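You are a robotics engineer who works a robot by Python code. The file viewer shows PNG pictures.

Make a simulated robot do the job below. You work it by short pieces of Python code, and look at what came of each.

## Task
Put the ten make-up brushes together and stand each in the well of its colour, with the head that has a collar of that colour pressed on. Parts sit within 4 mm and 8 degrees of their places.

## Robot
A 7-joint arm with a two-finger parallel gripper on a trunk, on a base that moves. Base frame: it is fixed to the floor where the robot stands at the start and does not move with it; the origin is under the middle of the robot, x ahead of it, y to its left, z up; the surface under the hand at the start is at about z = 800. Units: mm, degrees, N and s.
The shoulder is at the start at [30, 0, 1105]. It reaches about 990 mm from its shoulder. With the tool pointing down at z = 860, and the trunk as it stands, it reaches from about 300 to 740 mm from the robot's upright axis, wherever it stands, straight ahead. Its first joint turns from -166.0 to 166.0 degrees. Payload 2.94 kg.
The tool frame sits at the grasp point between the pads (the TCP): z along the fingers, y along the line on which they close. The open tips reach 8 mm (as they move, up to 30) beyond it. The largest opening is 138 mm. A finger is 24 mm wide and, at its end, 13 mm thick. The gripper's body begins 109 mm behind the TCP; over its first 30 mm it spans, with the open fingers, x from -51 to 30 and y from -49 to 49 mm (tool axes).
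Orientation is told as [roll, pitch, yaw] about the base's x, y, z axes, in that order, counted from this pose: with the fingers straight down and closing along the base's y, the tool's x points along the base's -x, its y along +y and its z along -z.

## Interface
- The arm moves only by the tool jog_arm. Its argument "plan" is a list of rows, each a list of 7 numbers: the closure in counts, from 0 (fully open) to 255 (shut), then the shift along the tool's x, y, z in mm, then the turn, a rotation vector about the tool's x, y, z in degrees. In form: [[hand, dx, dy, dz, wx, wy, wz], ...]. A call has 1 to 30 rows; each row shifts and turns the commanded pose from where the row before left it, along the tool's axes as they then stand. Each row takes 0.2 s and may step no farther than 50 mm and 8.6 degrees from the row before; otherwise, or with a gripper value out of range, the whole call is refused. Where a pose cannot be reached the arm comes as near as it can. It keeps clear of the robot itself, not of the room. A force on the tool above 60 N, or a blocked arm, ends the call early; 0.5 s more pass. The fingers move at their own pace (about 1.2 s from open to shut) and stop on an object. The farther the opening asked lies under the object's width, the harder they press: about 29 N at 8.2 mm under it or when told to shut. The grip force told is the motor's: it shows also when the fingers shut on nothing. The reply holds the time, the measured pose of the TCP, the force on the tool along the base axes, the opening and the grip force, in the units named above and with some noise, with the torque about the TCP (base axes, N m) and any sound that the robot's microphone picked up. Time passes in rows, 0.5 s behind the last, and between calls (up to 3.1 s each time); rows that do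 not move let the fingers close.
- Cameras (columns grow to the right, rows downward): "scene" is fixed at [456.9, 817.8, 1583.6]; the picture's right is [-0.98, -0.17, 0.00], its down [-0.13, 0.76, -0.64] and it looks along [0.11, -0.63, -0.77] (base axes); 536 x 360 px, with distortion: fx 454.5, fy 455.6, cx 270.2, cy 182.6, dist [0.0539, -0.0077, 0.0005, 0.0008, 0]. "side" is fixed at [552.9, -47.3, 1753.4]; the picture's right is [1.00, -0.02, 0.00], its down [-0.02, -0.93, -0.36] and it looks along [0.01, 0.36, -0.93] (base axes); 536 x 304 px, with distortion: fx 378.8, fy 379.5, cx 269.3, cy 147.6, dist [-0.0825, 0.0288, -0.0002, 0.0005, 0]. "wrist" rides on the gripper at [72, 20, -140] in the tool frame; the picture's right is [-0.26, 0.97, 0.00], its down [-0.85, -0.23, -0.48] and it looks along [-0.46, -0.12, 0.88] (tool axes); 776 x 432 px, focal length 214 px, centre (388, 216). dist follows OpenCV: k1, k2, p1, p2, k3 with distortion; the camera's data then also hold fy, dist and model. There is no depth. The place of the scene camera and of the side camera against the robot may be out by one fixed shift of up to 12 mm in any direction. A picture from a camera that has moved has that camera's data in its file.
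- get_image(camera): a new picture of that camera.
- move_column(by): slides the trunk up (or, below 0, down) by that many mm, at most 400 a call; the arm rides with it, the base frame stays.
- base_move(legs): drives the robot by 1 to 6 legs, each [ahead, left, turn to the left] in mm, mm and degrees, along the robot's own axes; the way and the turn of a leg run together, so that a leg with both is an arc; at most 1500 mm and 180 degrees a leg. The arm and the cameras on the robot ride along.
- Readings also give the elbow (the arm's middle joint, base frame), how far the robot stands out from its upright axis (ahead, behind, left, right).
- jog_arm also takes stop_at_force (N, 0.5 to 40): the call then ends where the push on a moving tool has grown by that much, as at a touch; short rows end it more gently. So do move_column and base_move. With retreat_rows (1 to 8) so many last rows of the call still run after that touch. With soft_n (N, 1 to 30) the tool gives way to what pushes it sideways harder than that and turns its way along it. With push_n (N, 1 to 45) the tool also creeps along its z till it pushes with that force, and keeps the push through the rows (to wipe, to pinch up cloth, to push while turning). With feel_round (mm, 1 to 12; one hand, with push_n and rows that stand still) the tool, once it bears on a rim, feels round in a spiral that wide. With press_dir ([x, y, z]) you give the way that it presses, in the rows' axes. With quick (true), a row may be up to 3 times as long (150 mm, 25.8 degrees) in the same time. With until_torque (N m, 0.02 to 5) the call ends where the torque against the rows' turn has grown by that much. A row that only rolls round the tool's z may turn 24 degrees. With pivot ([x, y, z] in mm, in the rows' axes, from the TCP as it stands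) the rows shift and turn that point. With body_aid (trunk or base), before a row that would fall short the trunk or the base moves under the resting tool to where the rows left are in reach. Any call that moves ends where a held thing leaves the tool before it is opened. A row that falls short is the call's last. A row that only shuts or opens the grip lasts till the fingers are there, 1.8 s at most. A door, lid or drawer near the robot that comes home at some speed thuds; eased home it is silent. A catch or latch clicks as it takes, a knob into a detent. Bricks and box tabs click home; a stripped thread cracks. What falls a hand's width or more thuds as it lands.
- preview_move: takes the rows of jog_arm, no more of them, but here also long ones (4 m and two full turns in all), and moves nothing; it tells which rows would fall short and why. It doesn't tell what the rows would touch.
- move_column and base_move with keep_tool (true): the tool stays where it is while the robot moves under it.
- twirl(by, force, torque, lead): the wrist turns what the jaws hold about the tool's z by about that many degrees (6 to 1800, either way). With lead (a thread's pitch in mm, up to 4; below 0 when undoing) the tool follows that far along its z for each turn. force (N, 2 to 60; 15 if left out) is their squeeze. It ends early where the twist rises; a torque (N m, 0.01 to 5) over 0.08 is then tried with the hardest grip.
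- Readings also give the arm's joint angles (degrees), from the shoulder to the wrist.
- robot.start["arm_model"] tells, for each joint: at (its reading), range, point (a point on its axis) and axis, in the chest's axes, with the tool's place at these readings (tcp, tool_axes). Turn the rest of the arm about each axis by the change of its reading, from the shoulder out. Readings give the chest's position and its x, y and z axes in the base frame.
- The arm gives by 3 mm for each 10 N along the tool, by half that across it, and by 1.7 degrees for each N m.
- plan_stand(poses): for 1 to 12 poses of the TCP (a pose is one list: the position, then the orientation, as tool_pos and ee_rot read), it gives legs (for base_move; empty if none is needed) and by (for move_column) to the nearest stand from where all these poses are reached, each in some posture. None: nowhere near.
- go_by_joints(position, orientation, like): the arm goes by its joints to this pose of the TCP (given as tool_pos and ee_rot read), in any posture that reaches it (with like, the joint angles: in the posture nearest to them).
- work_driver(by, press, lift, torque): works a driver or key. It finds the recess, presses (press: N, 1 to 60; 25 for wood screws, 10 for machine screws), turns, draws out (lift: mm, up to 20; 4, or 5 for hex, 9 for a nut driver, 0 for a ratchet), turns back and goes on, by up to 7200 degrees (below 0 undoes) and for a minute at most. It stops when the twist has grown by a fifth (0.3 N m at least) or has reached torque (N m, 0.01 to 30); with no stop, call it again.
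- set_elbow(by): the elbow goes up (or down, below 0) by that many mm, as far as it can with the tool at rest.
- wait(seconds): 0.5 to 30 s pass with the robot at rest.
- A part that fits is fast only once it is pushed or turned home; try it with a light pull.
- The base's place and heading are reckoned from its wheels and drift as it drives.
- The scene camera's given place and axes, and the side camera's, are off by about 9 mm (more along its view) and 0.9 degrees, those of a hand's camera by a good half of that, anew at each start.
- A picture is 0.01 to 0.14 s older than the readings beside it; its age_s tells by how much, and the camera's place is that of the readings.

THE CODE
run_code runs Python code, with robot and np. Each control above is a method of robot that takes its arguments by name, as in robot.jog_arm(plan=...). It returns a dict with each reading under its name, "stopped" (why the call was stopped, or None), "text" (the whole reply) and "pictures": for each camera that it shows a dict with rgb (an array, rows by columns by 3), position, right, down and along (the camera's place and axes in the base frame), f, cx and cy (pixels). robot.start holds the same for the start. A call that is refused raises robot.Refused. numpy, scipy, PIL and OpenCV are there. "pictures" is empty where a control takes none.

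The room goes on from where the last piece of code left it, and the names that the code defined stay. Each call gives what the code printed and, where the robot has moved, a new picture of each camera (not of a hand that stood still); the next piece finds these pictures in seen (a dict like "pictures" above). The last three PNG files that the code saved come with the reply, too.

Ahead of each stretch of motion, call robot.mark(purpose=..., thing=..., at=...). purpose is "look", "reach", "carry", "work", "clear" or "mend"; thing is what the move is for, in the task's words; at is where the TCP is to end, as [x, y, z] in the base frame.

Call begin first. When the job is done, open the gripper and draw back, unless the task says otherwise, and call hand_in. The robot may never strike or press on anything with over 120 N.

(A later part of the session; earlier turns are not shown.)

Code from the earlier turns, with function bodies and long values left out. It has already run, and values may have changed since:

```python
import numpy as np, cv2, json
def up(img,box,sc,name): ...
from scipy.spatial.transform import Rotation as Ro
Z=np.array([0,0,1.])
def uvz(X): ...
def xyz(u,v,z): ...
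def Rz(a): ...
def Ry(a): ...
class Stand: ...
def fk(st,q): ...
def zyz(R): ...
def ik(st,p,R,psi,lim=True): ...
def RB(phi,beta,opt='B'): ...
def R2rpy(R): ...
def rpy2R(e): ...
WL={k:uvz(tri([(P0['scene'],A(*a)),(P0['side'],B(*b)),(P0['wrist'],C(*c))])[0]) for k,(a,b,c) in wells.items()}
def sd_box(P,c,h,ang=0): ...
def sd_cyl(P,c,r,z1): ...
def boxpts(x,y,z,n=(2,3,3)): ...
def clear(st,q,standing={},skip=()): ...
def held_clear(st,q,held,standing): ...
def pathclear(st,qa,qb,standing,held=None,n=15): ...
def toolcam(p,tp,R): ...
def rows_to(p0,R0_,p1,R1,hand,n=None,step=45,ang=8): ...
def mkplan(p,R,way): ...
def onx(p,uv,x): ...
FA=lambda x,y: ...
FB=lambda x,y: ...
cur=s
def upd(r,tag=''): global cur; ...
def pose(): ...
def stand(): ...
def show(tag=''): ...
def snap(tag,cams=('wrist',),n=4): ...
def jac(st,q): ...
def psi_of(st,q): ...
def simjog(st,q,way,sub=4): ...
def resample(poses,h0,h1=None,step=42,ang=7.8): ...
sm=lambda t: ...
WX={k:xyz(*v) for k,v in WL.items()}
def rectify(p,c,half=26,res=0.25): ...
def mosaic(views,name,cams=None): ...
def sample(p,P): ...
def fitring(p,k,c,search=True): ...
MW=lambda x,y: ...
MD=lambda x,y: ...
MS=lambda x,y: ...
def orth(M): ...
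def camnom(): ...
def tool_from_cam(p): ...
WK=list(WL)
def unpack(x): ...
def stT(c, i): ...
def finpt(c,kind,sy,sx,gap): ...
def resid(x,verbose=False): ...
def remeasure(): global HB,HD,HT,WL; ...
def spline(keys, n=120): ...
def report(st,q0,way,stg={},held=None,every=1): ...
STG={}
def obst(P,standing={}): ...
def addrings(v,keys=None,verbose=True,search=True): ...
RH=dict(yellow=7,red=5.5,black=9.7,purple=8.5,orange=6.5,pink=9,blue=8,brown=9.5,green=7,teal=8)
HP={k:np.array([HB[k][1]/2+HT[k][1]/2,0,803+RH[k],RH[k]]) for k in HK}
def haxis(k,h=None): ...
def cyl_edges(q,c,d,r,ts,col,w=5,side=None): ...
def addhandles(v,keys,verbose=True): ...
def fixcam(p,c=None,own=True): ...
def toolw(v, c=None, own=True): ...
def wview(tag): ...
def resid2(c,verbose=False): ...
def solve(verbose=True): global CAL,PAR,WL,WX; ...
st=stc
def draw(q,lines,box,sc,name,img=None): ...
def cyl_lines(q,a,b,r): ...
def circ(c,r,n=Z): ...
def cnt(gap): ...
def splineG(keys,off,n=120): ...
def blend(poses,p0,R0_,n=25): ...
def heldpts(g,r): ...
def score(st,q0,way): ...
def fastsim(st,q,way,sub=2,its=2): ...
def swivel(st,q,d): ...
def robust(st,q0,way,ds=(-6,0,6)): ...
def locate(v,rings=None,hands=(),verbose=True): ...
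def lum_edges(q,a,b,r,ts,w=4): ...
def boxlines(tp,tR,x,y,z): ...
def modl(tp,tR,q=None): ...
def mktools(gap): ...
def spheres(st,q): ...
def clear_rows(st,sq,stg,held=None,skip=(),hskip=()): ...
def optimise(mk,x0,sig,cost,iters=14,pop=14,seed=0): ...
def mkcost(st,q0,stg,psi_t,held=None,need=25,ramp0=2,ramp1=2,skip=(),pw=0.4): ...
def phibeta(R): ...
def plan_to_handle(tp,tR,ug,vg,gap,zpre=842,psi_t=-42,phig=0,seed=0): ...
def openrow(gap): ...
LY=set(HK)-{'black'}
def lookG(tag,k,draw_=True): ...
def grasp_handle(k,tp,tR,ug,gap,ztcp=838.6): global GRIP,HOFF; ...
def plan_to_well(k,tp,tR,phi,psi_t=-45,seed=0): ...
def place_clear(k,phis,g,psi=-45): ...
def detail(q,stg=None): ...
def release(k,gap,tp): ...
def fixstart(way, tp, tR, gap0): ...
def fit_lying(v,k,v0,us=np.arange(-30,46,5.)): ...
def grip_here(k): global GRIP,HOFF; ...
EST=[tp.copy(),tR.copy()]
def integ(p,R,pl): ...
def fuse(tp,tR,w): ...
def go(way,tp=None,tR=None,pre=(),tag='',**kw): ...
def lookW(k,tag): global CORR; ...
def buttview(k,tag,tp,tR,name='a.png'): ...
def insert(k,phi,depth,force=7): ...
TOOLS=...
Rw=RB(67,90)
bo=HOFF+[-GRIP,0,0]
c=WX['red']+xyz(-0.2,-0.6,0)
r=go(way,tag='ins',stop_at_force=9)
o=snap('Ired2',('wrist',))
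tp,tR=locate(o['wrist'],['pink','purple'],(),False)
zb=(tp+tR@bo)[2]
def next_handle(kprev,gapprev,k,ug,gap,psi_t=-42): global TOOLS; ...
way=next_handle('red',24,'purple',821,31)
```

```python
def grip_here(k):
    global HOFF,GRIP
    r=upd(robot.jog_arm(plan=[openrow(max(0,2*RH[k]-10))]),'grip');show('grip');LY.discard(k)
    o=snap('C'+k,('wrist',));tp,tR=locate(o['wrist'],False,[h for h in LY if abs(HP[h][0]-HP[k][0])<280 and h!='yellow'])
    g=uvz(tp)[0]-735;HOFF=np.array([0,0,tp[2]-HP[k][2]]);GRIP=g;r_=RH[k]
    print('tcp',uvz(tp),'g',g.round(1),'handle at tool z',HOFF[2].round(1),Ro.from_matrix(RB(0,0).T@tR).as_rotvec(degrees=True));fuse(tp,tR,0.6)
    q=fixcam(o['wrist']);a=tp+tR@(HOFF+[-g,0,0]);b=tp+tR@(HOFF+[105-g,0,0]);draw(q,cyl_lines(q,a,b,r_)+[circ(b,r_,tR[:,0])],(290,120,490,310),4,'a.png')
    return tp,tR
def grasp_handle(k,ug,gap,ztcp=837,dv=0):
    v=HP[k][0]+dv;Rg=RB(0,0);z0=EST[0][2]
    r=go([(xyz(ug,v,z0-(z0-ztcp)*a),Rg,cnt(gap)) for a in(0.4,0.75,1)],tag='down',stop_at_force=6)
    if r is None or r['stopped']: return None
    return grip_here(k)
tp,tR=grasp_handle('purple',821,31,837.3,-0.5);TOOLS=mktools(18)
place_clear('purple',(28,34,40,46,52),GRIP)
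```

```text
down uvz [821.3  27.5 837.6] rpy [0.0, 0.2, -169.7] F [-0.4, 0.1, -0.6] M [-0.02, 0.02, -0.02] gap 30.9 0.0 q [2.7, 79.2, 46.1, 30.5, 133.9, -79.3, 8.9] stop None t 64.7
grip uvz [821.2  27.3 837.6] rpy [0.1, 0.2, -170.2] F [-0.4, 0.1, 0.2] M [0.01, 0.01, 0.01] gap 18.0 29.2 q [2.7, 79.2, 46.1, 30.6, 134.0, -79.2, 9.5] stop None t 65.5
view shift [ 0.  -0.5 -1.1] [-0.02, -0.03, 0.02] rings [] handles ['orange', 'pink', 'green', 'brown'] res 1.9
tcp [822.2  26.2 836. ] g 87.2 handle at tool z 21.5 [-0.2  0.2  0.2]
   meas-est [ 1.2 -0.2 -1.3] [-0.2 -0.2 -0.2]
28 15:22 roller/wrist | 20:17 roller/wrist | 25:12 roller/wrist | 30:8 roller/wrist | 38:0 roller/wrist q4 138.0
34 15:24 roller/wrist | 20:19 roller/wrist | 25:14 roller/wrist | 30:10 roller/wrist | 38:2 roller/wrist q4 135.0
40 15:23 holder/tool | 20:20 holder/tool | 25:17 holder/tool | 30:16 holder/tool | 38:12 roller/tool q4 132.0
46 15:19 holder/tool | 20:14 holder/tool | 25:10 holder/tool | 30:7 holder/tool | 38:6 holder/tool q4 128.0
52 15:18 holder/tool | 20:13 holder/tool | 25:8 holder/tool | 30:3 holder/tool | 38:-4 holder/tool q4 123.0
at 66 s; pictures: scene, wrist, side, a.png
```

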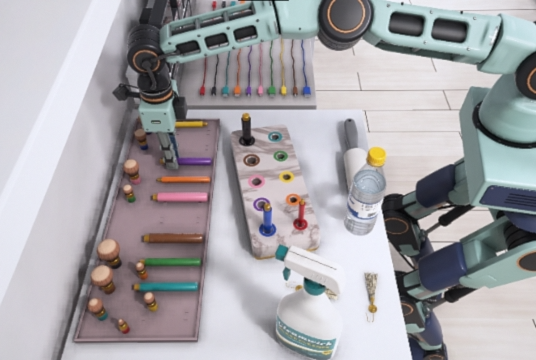

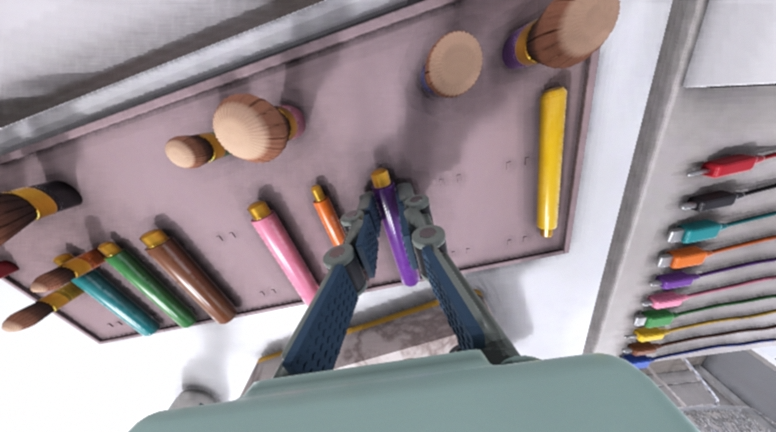

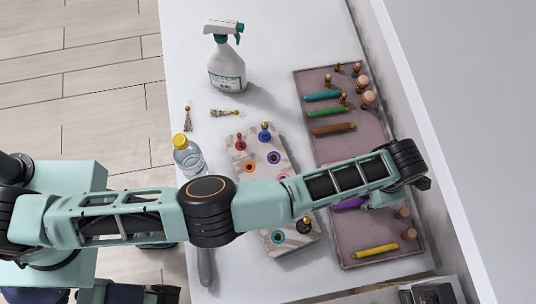

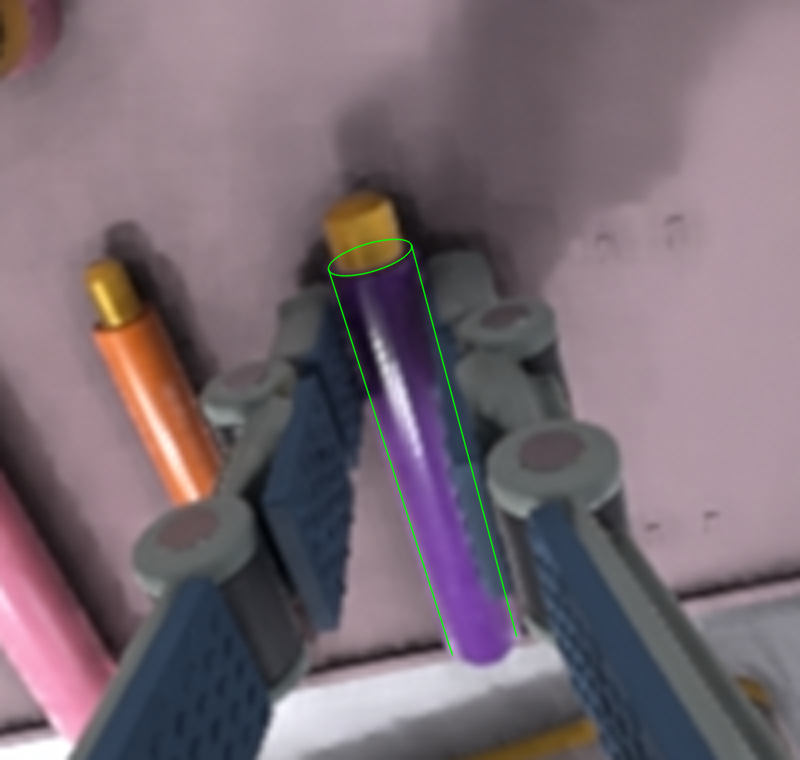

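```python
def carry(k,phi,depth,psi_t=-45):
    way=plan_to_well(k,*EST,phi,psi_t);q0=np.array(cur['joint angles']);sq=simjog(st,q0,way);rb=robust(st,q0,way,(-2,0,2))
    held=np.array([(x,0,HOFF[2],RH[k]) for x in np.linspace(-GRIP+RH[k],112-GRIP,12)]);d,dh=clear_rows(st,sq,STG,held);print(rb,d.round(),dh.round())
    if max(a[0] for a in rb)>22 or d.min()<14 or dh[:-1].min()<12 or max(abs(a[1]-psi_t) for a in rb)>18: print('CHECK');return way
    robot.mark(purpose='carry',thing=k+' brush handle',at=[float(a) for a in way[-1][0]-Z*(12+depth)])
    r=go(way,tag='H'+k);tp,tR=lookW(k,'H'+k);buttview(k,'H'+k,tp,tR,'b.png')
way=carry('purple',40,35)
```

```text
cost 53.8 [-11.5   9.6   2.1  28.7   9.6  -3.  -10.6  38.5   6.5]
0 [817.7  26.4 871.8] w [ 804.   27. 1143.] [  7.  72.  47.  41. 134. -75.  13.] psi -44 dq 11.0 35 tray/tool (32.1, 'tray') err 0.0
2 [794.5  38.8 910.4] w [ 737.   30. 1176.] [ 18.  59.  51.  69. 132. -59.  15.] psi -42 dq 11.0 50 cab/fore (41.3, 'holder') err 0.0
4 [770.9  53.9 928.6] w [ 679.   21. 1182.] [ 27.  53.  55.  86. 130. -45.  10.] psi -42 dq 8.0 65 cab/fore (35.8, 'holder') err 0.0
6 [744.8  69.9 944.1] w [ 621.    3. 1177.] [ 37.  50.  61. 100. 127. -31.   5.] psi -43 dq 8.0 91 s_black/tool (33.2, 'holder') err 0.0
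8 [717.3  85.9 960.9] w [ 561.  -17. 1158.] [ 47.  48.  64. 112. 123. -13.   4.] psi -42 dq 9.0 85 s_black/tool (35.8, 'holder') err 0.0
10 [689.9 102.3 972.1] w [ 509.  -34. 1122.] [ 51.  46.  61. 123. 120.   9.   2.] psi -39 dq 12.0 84 s_black/tool (38.2, 'holder') err 0.0
12 [658.3 121.9 971.2] w [ 459.  -38. 1065.] [ 51.  48.  53. 131. 124.  31. -10.] psi -37 dq 11.0 73 s_black/tool (33.4, 'holder') err 0.0
14 [620.4 145.2 955.7] w [413. -28. 988.] [ 51.  61.  47. 136. 120.  49. -24.] psi -43 dq 9.0 52 s_blue/tool (18.5, 'holder') err 0.0
15 [599.9 157.9 943.6] w [392. -17. 944.] [ 50.  70.  43. 137. 115.  57. -31.] psi -48 dq 9.0 31 s_blue/tool (8.3, 'holder') err 0.0
[(8, -45, 59, 132, 115), (7, -47, 57, 134, 115), (7, -49, 56, 136, 115)] [35. 54. 50. 53. 65. 77. 91. 87. 85. 85. 84. 77. 73. 73. 52. 31.] [32. 45. 41. 38. 36. 34. 33. 34. 36. 37. 38. 37. 33. 27. 18.  8.]
Hpurple uvz [601.3 158.2 944.9] rpy [-121.7, 89.8, 108.3] F [-0.1, 0.4, -0.6] M [0.0, 0.0, 0.0] gap 17.5 29.3 q [49.7, 70.3, 42.9, 136.7, 114.7, 57.0, -30.6] stop None t 69.3
rings ['brown', 'purple', 'orange'] shift [ 0.9  0.4 -0.5]
butt model [617.9 173.6 858.1] well [616.4 171.8 844.3] axis [ -0.   -0.6 100. ]
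wrist dir [-0.7  0.7  0. ] [2.6, 2.5, 2.5, 2.4, 2.6, 2.8, 3.0, 2.9, -0.5, 0.2, 0.4] [0.0, 0.4, 0.6, 0.4, 0.4, 0.7, 0.7, 0.6, 1.1, 0.3]
scene dir [1. 0. 0.] [1.0, 0.9, 0.8, 0.8, 0.8, 0.8, 0.9, 0.9] [-0.9, -0.8, -0.7, -0.6, -0.5, -0.5, -0.4]
in-hand correction [0.1 0.1 0. ]
   meas-est [1.5 1.3 1.7] [ 0.4 -0.  -0.1]
at 69 s; pictures: scene, wrist, side, a.png, b.png
```

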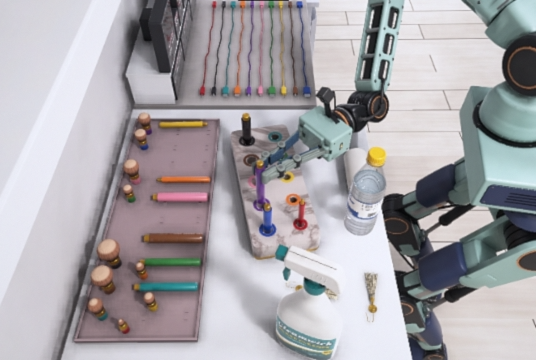

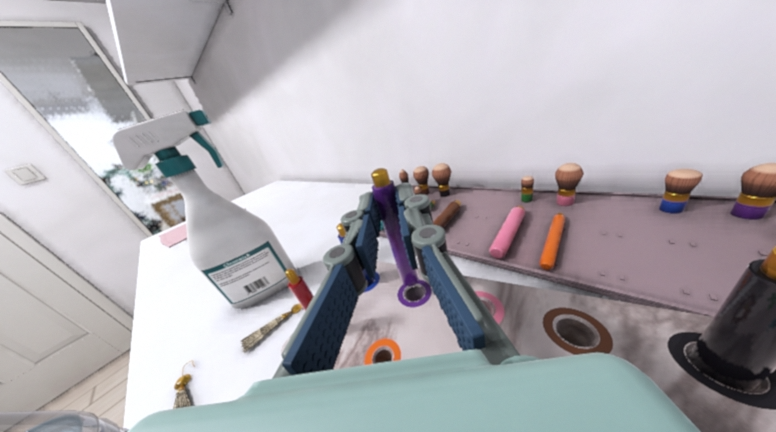

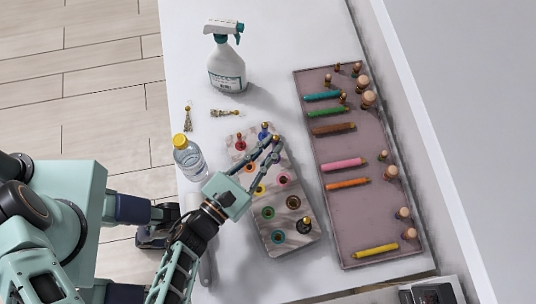

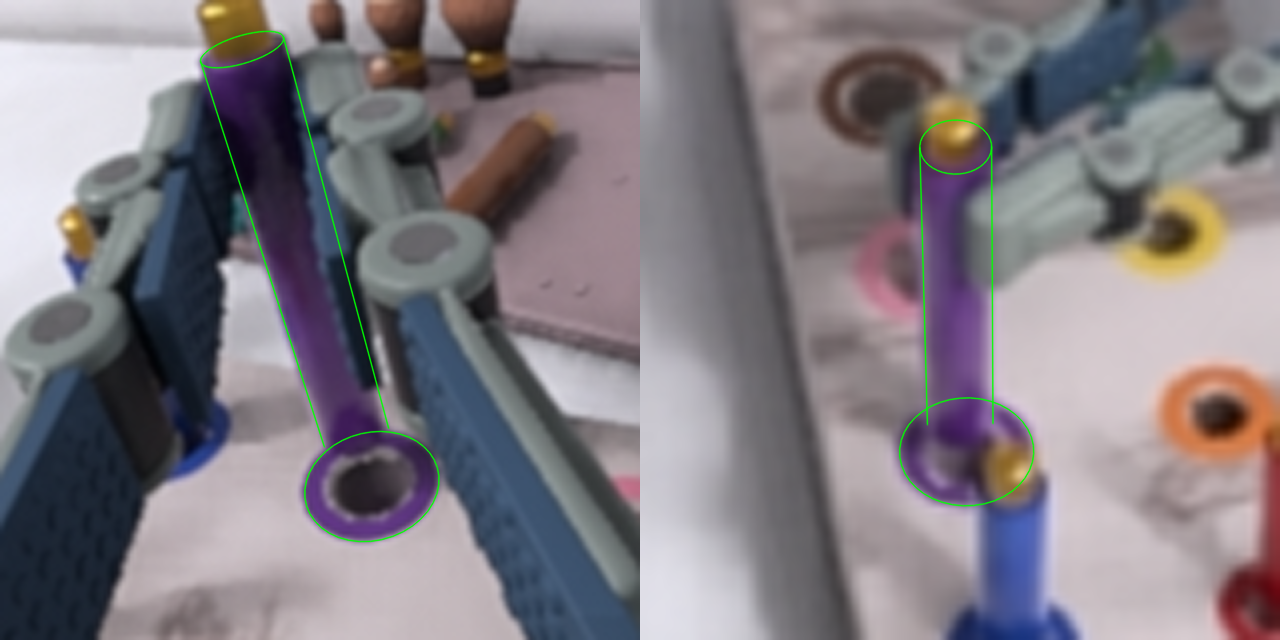

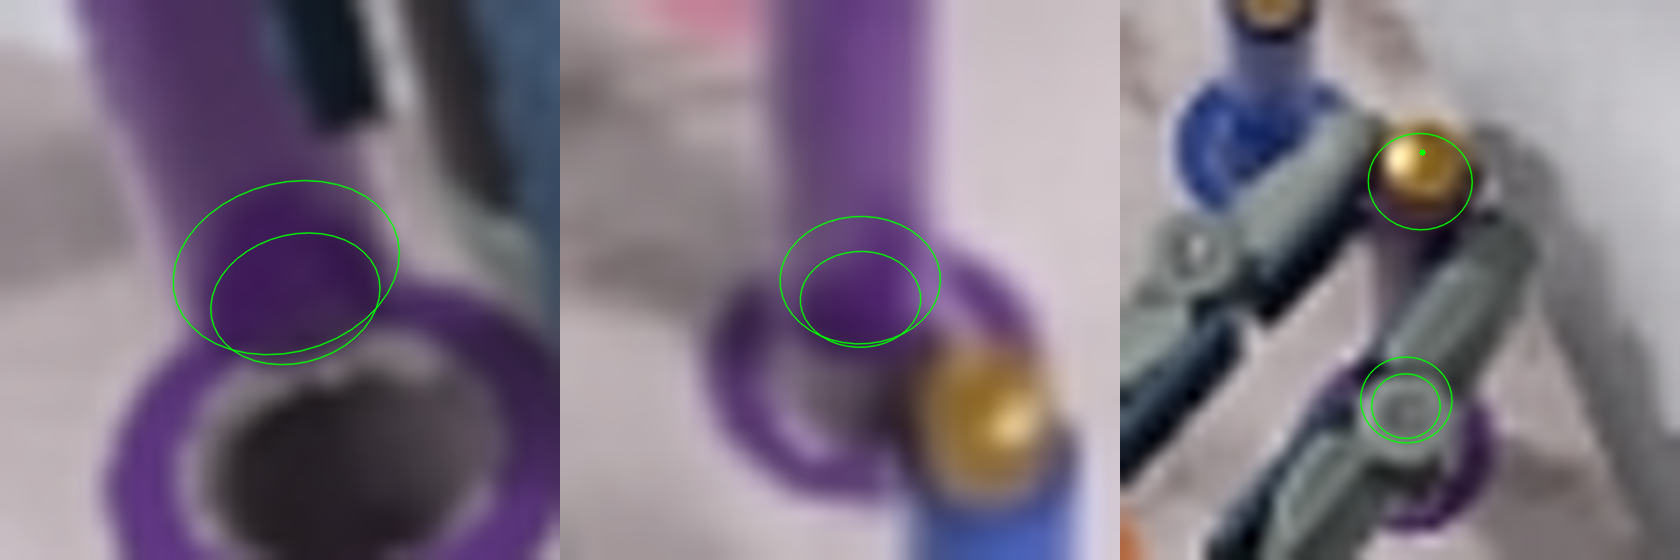

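```python
EST[0]+=xyz(0.5,0.5,0.6);CORR=CORR+xyz(-0.2,0.2,0)
r,zb=insert('purple',40,35,8)
if not r['stopped'] and zb<815 and np.linalg.norm(r['wrist_force'])<5: way=next_handle('purple',29,'orange',821,26)
```

```text
ins uvz [599.2 156.2 896.2] rpy [-30.2, 89.7, -159.8] F [1.1, 0.6, 0.6] M [0.09, -0.04, 0.03] gap 18.2 28.8 q [48.4, 76.9, 38.3, 132.1, 109.8, 57.6, -31.8] stop None t 71.7
butt [615.3 171.1 808.4] well [616.4 171.8 844.3]
   meas-est [-0.7 -0.5 -0.9] [0.  0.3 0.4]
open uvz [599.2 156.2 896.1] rpy [-29.4, 89.6, -159.0] F [0.6, -0.5, -0.7] M [0.01, 0.03, 0.02] gap 29.5 0.4 q [48.3, 77.0, 38.3, 132.1, 109.8, 57.6, -31.8] stop None t 72.3
[]
cost 57.1 [  1.6   1.  -14.1  41.9   1.8   0.7  -8.   22.5]
0 [599.6 157.4 921. ] w [392. -18. 922.] [ 49.  73.  41. 135. 112.  57. -31.] psi -48 dq 4.0 7 s_purple/tool  err 0.0
3 [631.5 142.3 956.3] w [ 432.  -32. 1018.] [ 50.  55.  49. 135. 121.  41. -18.] psi -40 dq 9.0 17 s_purple/tool  err 0.0
6 [688.8 122.9 963.5] w [ 513.  -24. 1111.] [ 48.  47.  59. 122. 116.  11.   4.] psi -38 dq 10.0 55 s_purple/tool  err 0.0
9 [733.3 108.3 953.8] w [ 578.   22. 1160.] [ 35.  42.  54. 110. 125. -11.  13.] psi -34 dq 7.0 93 s_purple/tool  err 0.0
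12 [771.2  95.7 938.6] w [ 662.   62. 1185.] [ 21.  48.  50.  90. 131. -38.  18.] psi -35 dq 9.0 68 cab/wrist  err 0.0
15 [803.9  83.2 915.4] w [ 758.   80. 1183.] [  8.  60.  45.  61. 137. -63.  20.] psi -38 dq 11.0 38 cab/fore  err 0.0
17 [821.   79.4 864. ] w [ 821.   79. 1136.] [ -3.  77.  43.  28. 138. -82.  12.] psi -41 dq 17.0 28 tray/tool  err 0.0
[(8, -39, -81, 141, 112), (8, -41, -82, 138, 112), (9, -44, -82, 135, 113)] [  7.  12.  10.  17.  27.  42.  55.  68.  81.  93. 103.  84.  68.  50.  40.  37.  47.  28.]
Gorange uvz [815.8  80.4 863.6] rpy [-0.2, -0.2, -170.0] F [-0.3, 0.0, 0.5] M [0.02, -0.07, 0.0] gap 25.2 0.0 q [-1.2, 76.1, 44.7, 32.3, 136.4, -80.6, 13.7] stop None t 76.4
view shift [-0.  -0.2 -0.2] [-0.01, -0.01, 0.01] rings [] handles ['brown'] res 1.2
grip pt [817.5  80.  840.8] handle v 79.4 [ 0.1 -0.  -0.1] psi -43
   meas-est [-3.5  0.6 -1.2] [0.1 0.  0.1]
at 76 s; pictures: scene, wrist, side, b.png, a.png
```

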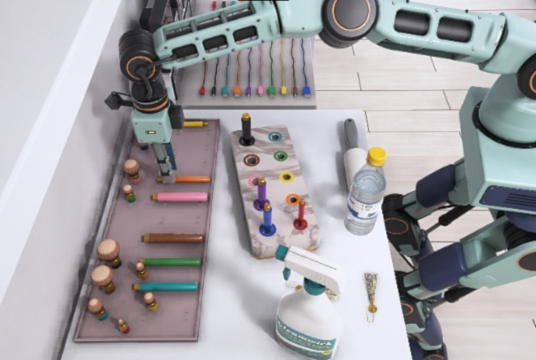

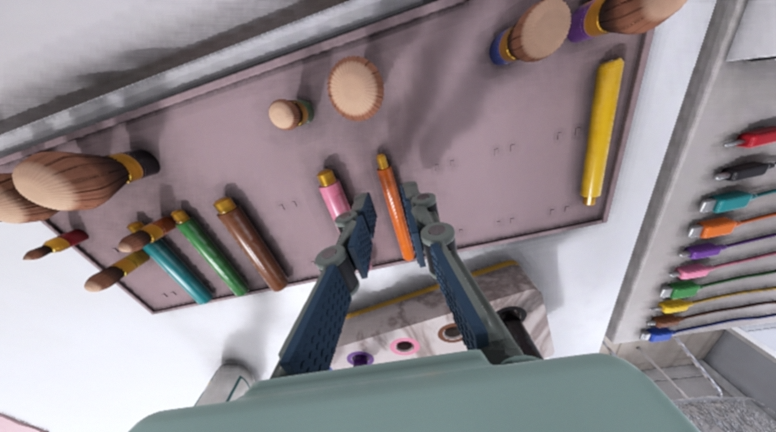

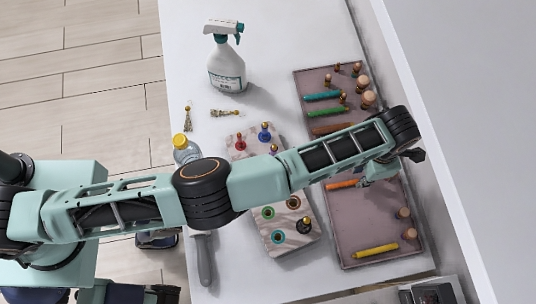

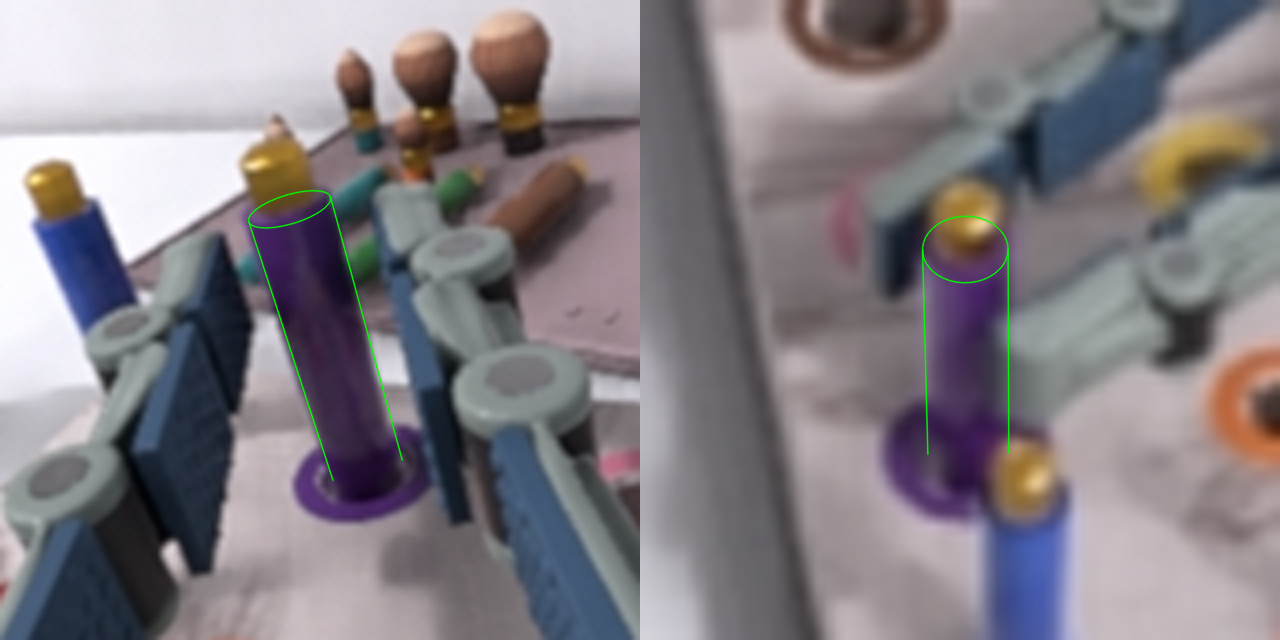

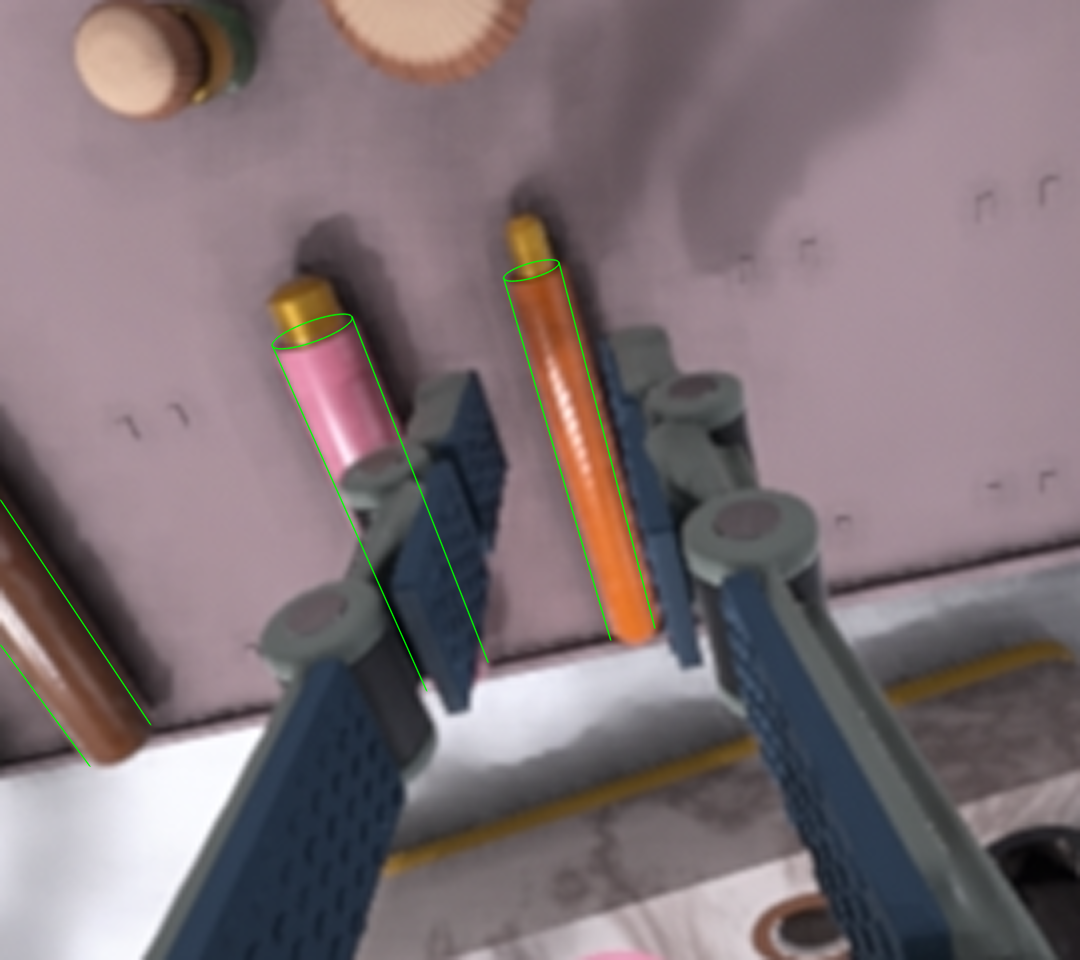

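```python
tp,tR=grasp_handle('orange',820.5,26,837,0);TOOLS=mktools(14)
place_clear('orange',(50,56,62,68),GRIP)
```

```text
down uvz [819.4  80.5 836.4] rpy [-0.1, -0.1, -170.0] F [0.5, -0.9, 0.8] M [0.0, 0.02, 0.01] gap 25.2 0.0 q [-1.5, 78.6, 44.4, 31.5, 135.7, -78.6, 13.6] stop None t 77.8
grip uvz [819.5  80.6 836.5] rpy [-0.1, -0.1, -170.0] F [-0.2, 1.1, -0.2] M [0.02, -0.01, 0.0] gap 12.7 26.4 q [-1.5, 78.5, 44.4, 31.6, 135.7, -78.6, 13.6] stop None t 78.6
view shift [-0.1 -1.3 -1.1] [-0.03, -0.03, 0.02] rings [] handles ['green', 'brown', 'teal'] res 1.4
tcp [819.6  79.1 835.5] g 84.6 handle at tool z 23.5 [ 0.   0.1 -0.1]
   meas-est [-0.9 -0.3 -1.5] [ 0.  -0.1  0.1]
50 15:16 roller/tool | 20:11 roller/tool | 25:6 roller/tool | 30:1 roller/tool | 38:-7 roller/tool q4 133.0
56 15:18 roller/tool | 20:13 roller/tool | 25:9 roller/tool | 30:7 roller/tool | 38:7 roller/tool q4 129.0
62 15:31 roller/tool | 20:29 roller/tool | 25:27 roller/tool | 30:22 roller/tool | 38:14 roller/tool q4 124.0
68 15:34 holder/tool | 20:31 holder/tool | 25:26 holder/tool | 30:21 holder/tool | 38:13 holder/tool q4 119.0
at 79 s; pictures: scene, wrist, side, a.png
```

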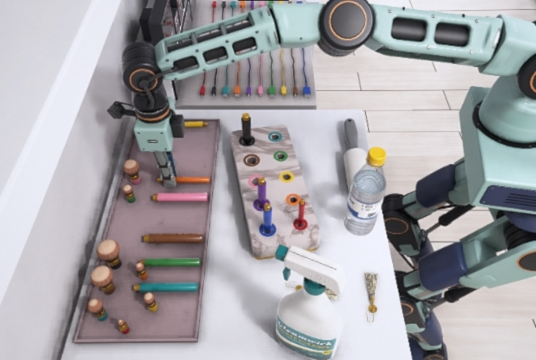

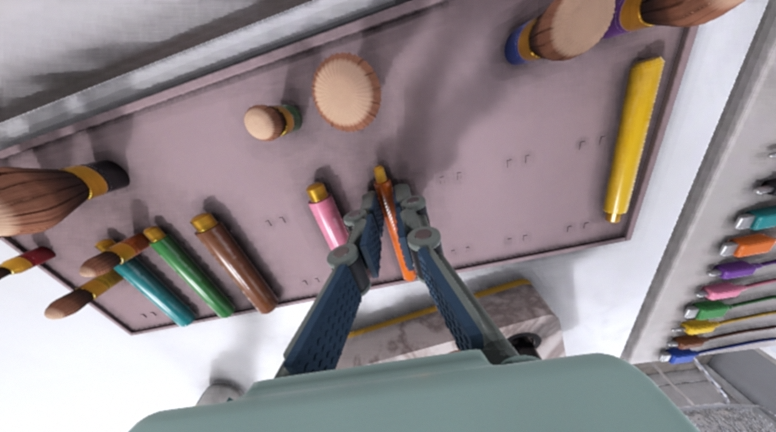

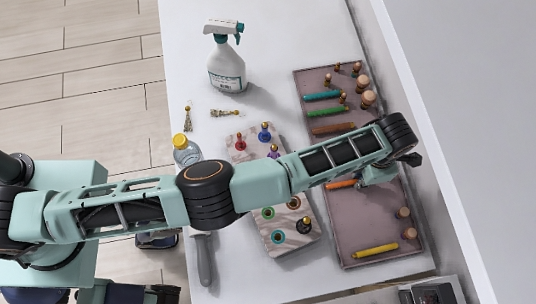

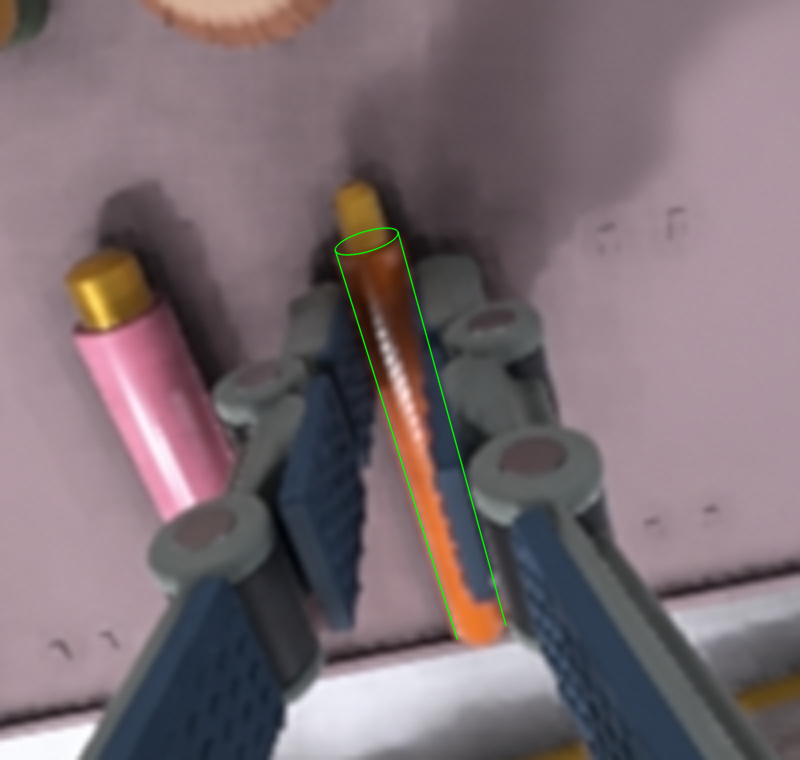

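```python
EST[0]+=xyz(0.6,0.7,1.0)
way=carry('orange',63,36)
```

```text
cost 56.1 [-19.8  -0.9  -3.9  22.2 -10.7   0.1 -15.1  47.5  -4.8]
0 [816.2  80.  872.4] w [ 803.   80. 1144.] [  2.  72.  45.  42. 136. -75.  17.] psi -42 dq 10.0 36 tray/tool (31.9, 'h_pink') err 0.0
2 [780.3  85.6 911.7] w [ 715.   77. 1176.] [ 14.  55.  48.  76. 132. -54.  23.] psi -38 dq 14.0 53 cab/fore (39.9, 'holder') err 0.0
4 [741.8  92.  930.2] w [ 634.   61. 1178.] [ 24.  46.  51.  97. 128. -35.  23.] psi -34 dq 10.0 84 cab/wrist (25.0, 'holder') err 0.0
6 [704.2  98.2 944.9] w [ 563.   34. 1168.] [ 34.  39.  54. 113. 123. -16.  22.] psi -31 dq 10.0 77 holder/tool (26.6, 'holder') err 0.0
8 [666.9 105.8 959.1] w [ 503.    1. 1149.] [ 43.  35.  55. 124. 117.   3.  18.] psi -28 dq 9.0 57 s_purple/tool (32.4, 'holder') err 0.0
10 [630.9 114.2 968.5] w [ 459.  -33. 1119.] [ 52.  37.  56. 132. 110.  18.  12.] psi -30 dq 7.0 31 s_purple/tool (36.0, 'holder') err 0.0
12 [597.8 122.3 968.9] w [ 431.  -65. 1074.] [ 58.  46.  54. 135.  98.  30.   8.] psi -36 dq 7.0 28 s_purple/tool (29.7, 's_purple') err 0.0
14 [568.  130.  959.2] w [ 418.  -91. 1013.] [ 60.  57.  49. 133.  82.  40.   6.] psi -41 dq 8.0 31 s_purple/tool (23.4, 'holder') err 0.0
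16 [540.8 138.3 941. ] w [ 417. -104.  941.] [ 59.  68.  42. 128.  68.  51.   7.] psi -44 dq 7.0 38 s_purple/tool (8.3, 'holder') err 0.0
[(7, -41, 54, 134, 70), (8, -44, 51, 136, 68), (9, -47, 48, 138, 65)] [36. 51. 53. 66. 84. 81. 77. 67. 57. 42. 31. 26. 28. 31. 31. 32. 38.] [32. 49. 40. 31. 25. 24. 27. 30. 32. 35. 36. 34. 29. 28. 23. 16.  8.]
Horange uvz [540.5 138.5 942.2] rpy [-115.5, 89.9, 137.6] F [-0.2, 0.3, -0.6] M [-0.01, -0.03, 0.02] gap 12.7 26.6 q [59.9, 69.3, 43.4, 127.6, 66.5, 49.6, 7.9] stop None t 82.5
rings ['brown', 'pink', 'orange'] shift [-0.3 -0.  -0. ]
butt model [552.5 160.4 855.7] well [551.4 159.2 844.3] axis [  0.1  -0.5 100. ]
wrist dir [-0.9  0.3  0. ] [0.8, 1.0, 1.0] [0.1, -0.4, -0.6]
scene dir [ 1.  -0.1 -0. ] [0.2, 0.3, 0.3, 0.3, 0.3, 0.3, 0.3, 0.3] [-0.6, -0.6, -0.6, -0.6, -0.7, -0.8, -1.1]
in-hand correction [-0.1 -0.1  0. ]
   meas-est [ 1.2  0.7 -0.7] [0.3 0.1 0.1]
at 82 s; pictures: scene, wrist, side, a.png, b.png
```

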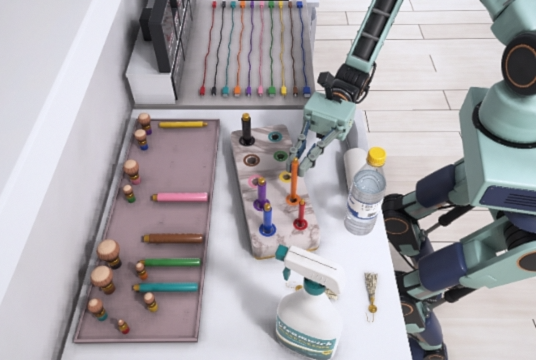

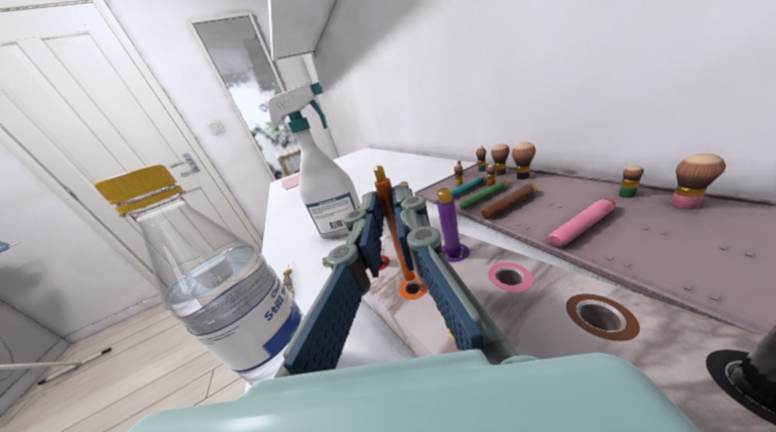

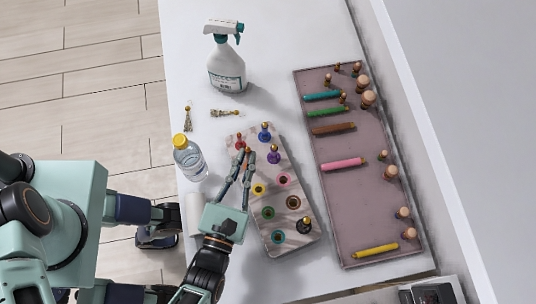

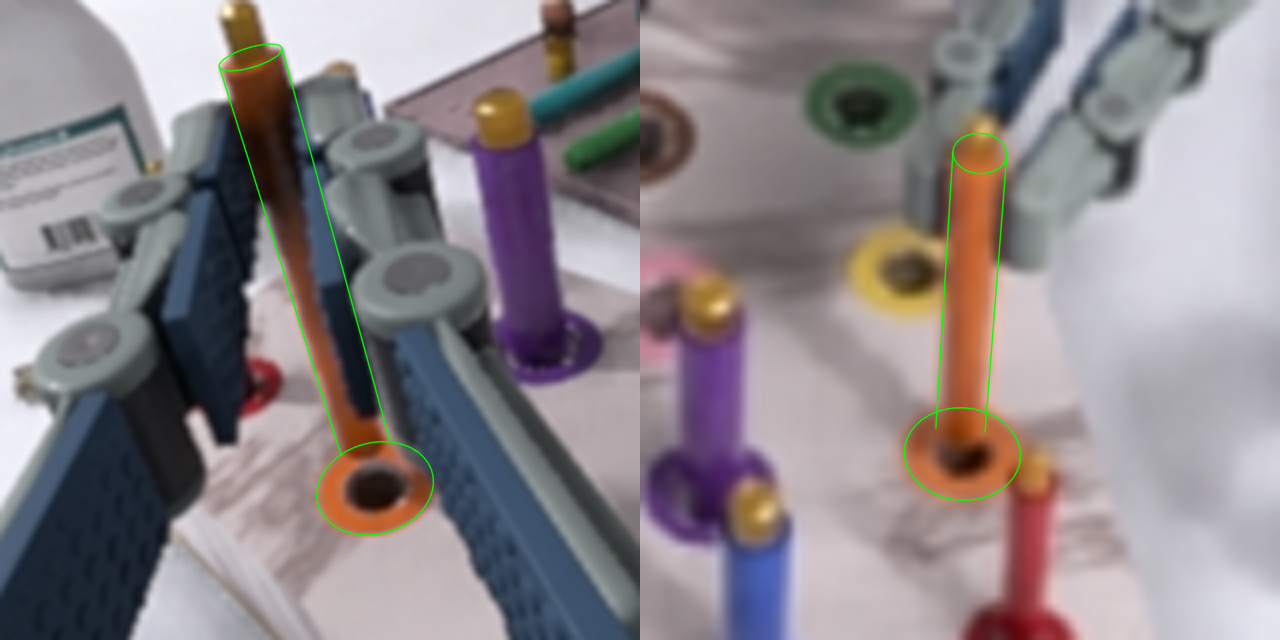

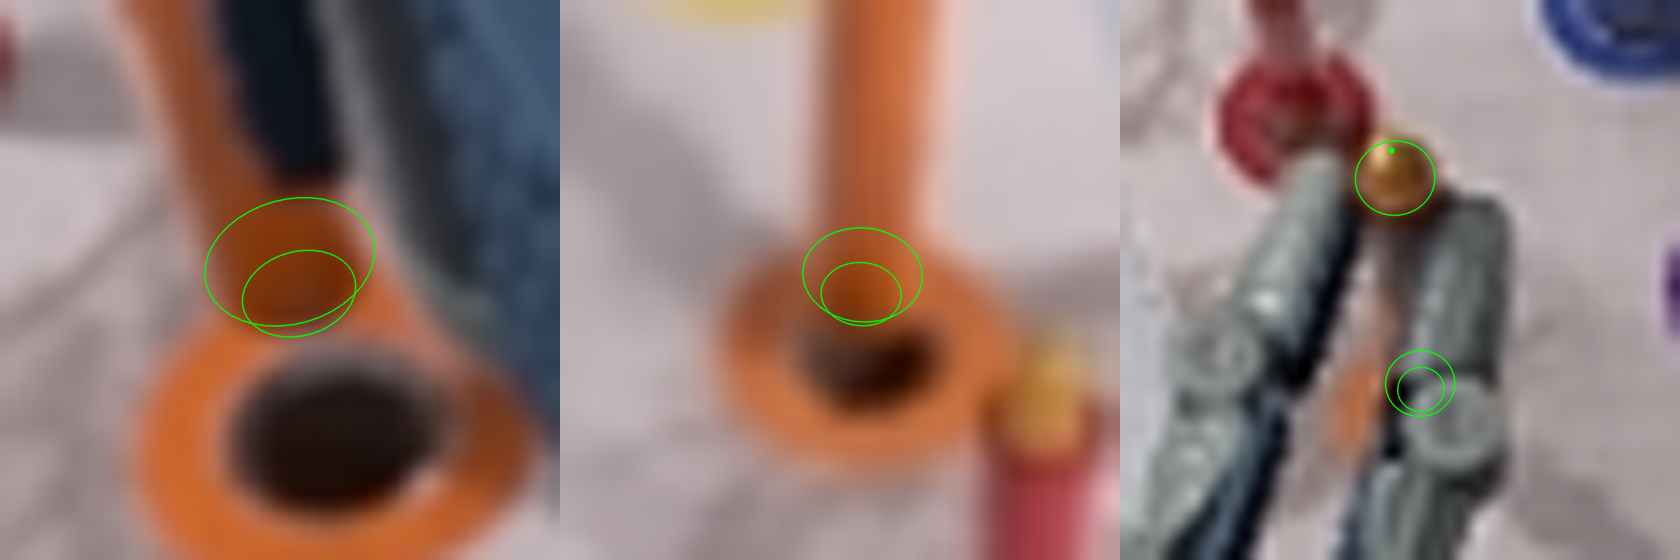

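```python
EST[0]+=xyz(0.3,0.25,0);CORR=CORR+0.7*EST[1][:,2]*[1,1,0]
r,zb=insert('orange',63,36,8)
if not r['stopped'] and zb<815 and np.linalg.norm(r['wrist_force'])<5: way=next_handle('orange',25,'pink',818,33)
```

```text
ins uvz [540.2 135.8 894.2] rpy [-71.1, 89.8, -178.1] F [-0.2, -1.4, -0.2] M [-0.07, -0.03, -0.02] gap 12.7 25.9 q [58.0, 75.6, 39.2, 123.5, 64.2, 49.9, 4.8] stop None t 84.8
butt [551.3 158.4 809.5] well [551.4 159.2 844.3]
   meas-est [ 0.3 -0.4  1.1] [0.1 0.2 0. ]
open uvz [540.1 136.1 894.2] rpy [-37.2, 89.8, -144.2] F [-0.6, 0.0, -0.6] M [0.02, 0.04, -0.05] gap 24.9 0.1 q [58.0, 75.5, 39.3, 123.6, 64.2, 49.8, 4.7] stop None t 85.3
[]
cost 62.1 [-0.7  5.6 -1.3 49.2 -6.1  8.  -2.  24.6]
0 [540.8 137.5 919.8] w [ 417. -105.  920.] [ 59.  72.  41. 126.  66.  50.   6.] psi -46 dq 3.0 7 s_orange/tool  err 0.0
3 [572.3 136.4 964.3] w [ 428.  -88. 1017.] [ 60.  57.  51. 132.  79.  39.  10.] psi -42 dq 8.0 26 s_orange/tool  err 0.0
6 [630.7 140.3 976.3] w [ 465.  -33. 1105.] [ 54.  43.  59. 131. 104.  21.  11.] psi -36 dq 8.0 28 s_purple/tool  err 0.0
9 [684.1 141.5 967. ] w [ 525.   31. 1158.] [ 39.  37.  57. 121. 118.  -1.  19.] psi -30 dq 8.0 51 s_purple/tool  err 0.0
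12 [734.6 140.4 948.6] w [ 611.   89. 1186.] [ 24.  43.  54. 102. 126. -29.  24.] psi -34 dq 9.0 87 s_purple/tool  err 0.0
15 [781.3 135.  928.4] w [ 712.  125. 1191.] [ 10.  54.  49.  75. 132. -55.  26.] psi -38 dq 10.0 40 cab/fore  err 0.0
18 [818.  129.9 864. ] w [ 818.  130. 1136.] [ -7.  78.  45.  27. 136. -83.  16.] psi -44 dq 18.0 28 tray/tool  err 0.0
[(9, -41, -82, 138, 64), (8, -43, -82, 136, 66), (8, -45, -83, 135, 67)] [ 7. 12. 16. 26. 29. 28. 28. 31. 41. 51. 61. 73. 87. 69. 55. 41. 38. 51. 28.]
Gpink uvz [816.8 128.3 863. ] rpy [0.3, -0.2, -170.2] F [0.7, -0.7, -0.1] M [-0.03, 0.0, 0.01] gap 32.8 0.0 q [-6.5, 76.8, 43.0, 29.7, 137.5, -81.4, 16.8] stop None t 89.9
view shift [-0.1 -1.6 -0.8] [-0.07, -0.03, 0.02] rings [] handles ['pink', 'green', 'brown'] res 1.8
grip pt [816.8 126.9 839.7] handle v 129.9 [-0.4 -0.1  0.1] psi -42
   meas-est [-1.1 -2.9 -2.3] [-0.4  0.1 -0.1]
at 90 s; pictures: scene, wrist, side, b.png, a.png
```

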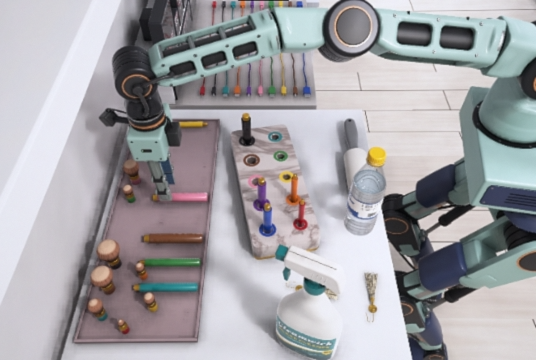

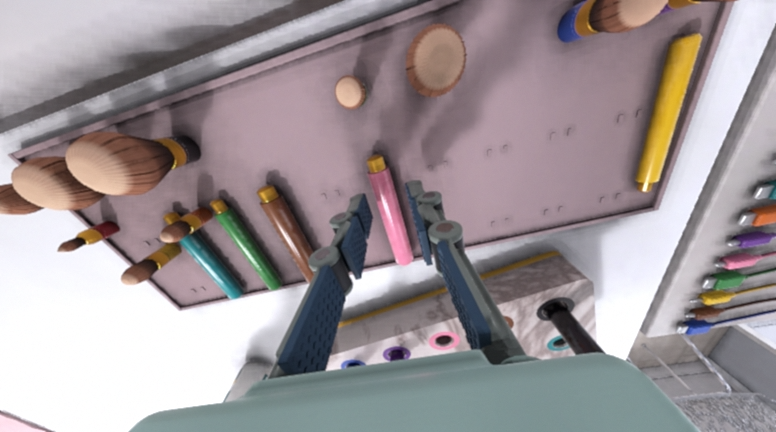

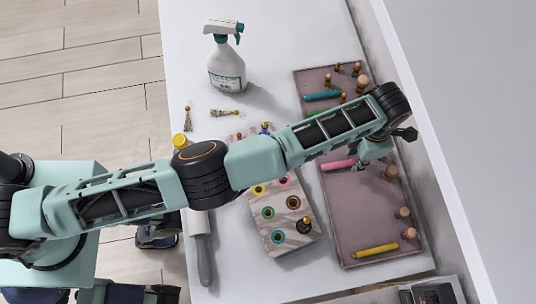

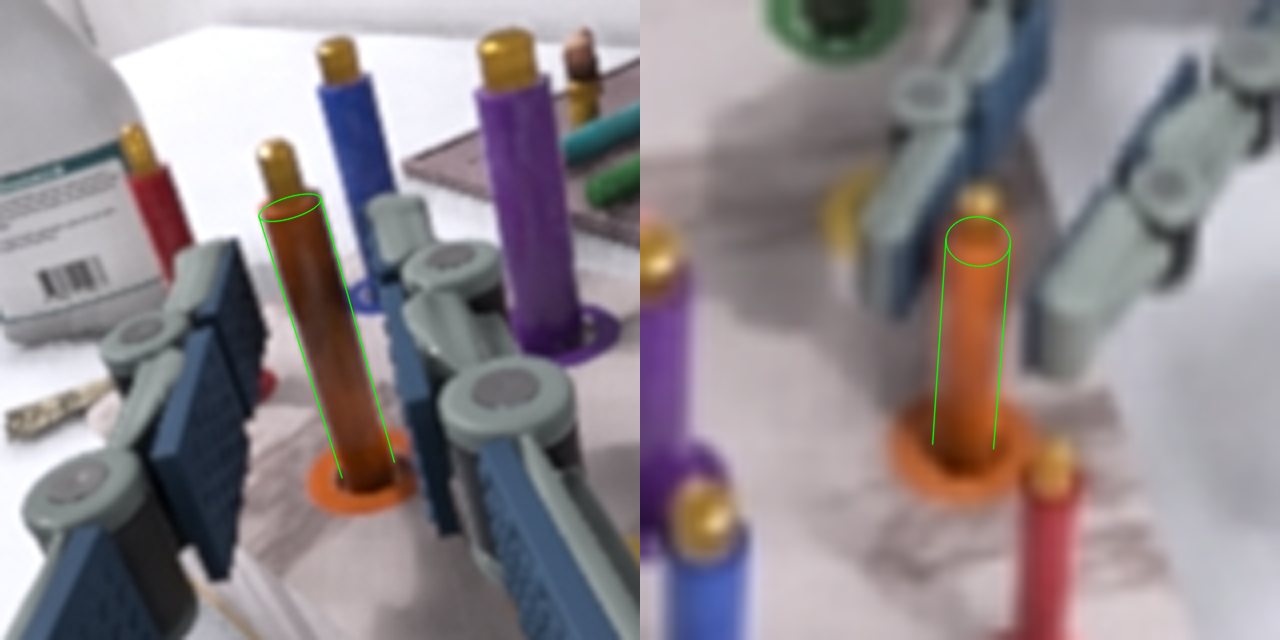

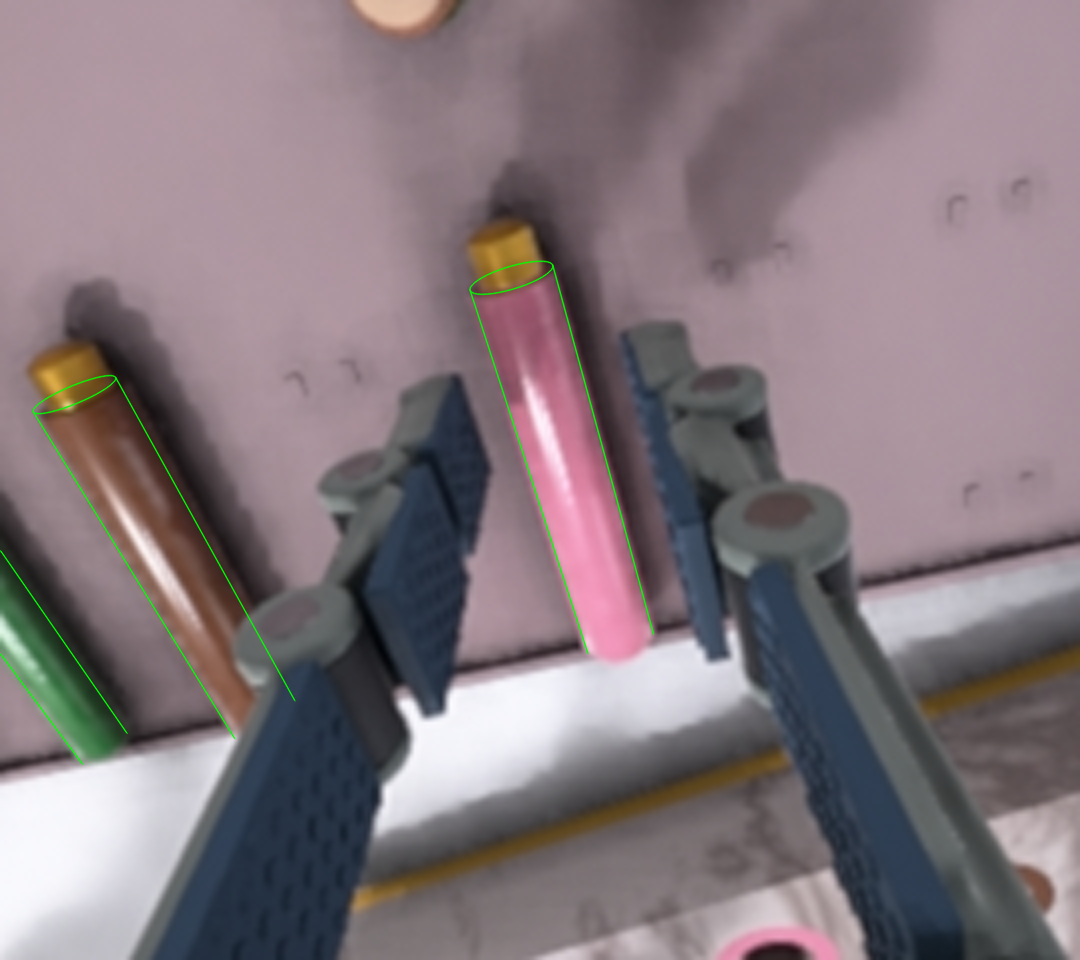

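```python
tp,tR=grasp_handle('pink',818.5,33,838.3,0.6);TOOLS=mktools(20)
place_clear('pink',(24,30,36,42),GRIP)
```

```text
down uvz [818.1 127.9 840.2] rpy [0.4, 0.0, -170.1] F [1.0, 1.0, 0.1] M [-0.01, 0.03, 0.0] gap 32.8 0.2 q [-6.6, 78.8, 42.9, 29.4, 136.9, -79.5, 16.9] stop None t 91.3
grip uvz [818.1 127.9 840. ] rpy [-0.3, 0.0, -170.1] F [-0.3, -0.5, 0.3] M [-0.02, 0.0, 0.01] gap 18.8 27.8 q [-6.3, 78.7, 43.1, 29.7, 137.1, -79.3, 16.8] stop None t 92.0
view shift [-0.  -0.8 -1.1] [-0.04, -0.02, 0.01] rings [] handles ['green', 'brown', 'teal'] res 1.2
tcp [819.1 127.7 837.6] g 84.1 handle at tool z 22.6 [0.1 0.1 0.1]
   meas-est [ 0.6 -2.8 -0.7] [ 0.1 -0.1 -0.1]
24 15:29 roller/wrist | 20:25 roller/wrist | 25:21 roller/wrist | 30:16 roller/tool | 38:8 roller/tool q4 136.0
30 15:29 s_purple/tool | 20:29 s_purple/tool | 25:25 roller/tool | 30:20 roller/wrist | 38:12 roller/wrist q4 133.0
36 15:26 holder/tool | 20:24 holder/tool | 25:22 holder/tool | 30:20 holder/tool | 38:12 holder/tool q4 130.0
42 15:20 holder/tool | 20:16 holder/tool | 25:14 holder/tool | 30:14 holder/tool | 38:12 holder/tool q4 125.0
at 92 s; pictures: scene, wrist, side, a.png
```

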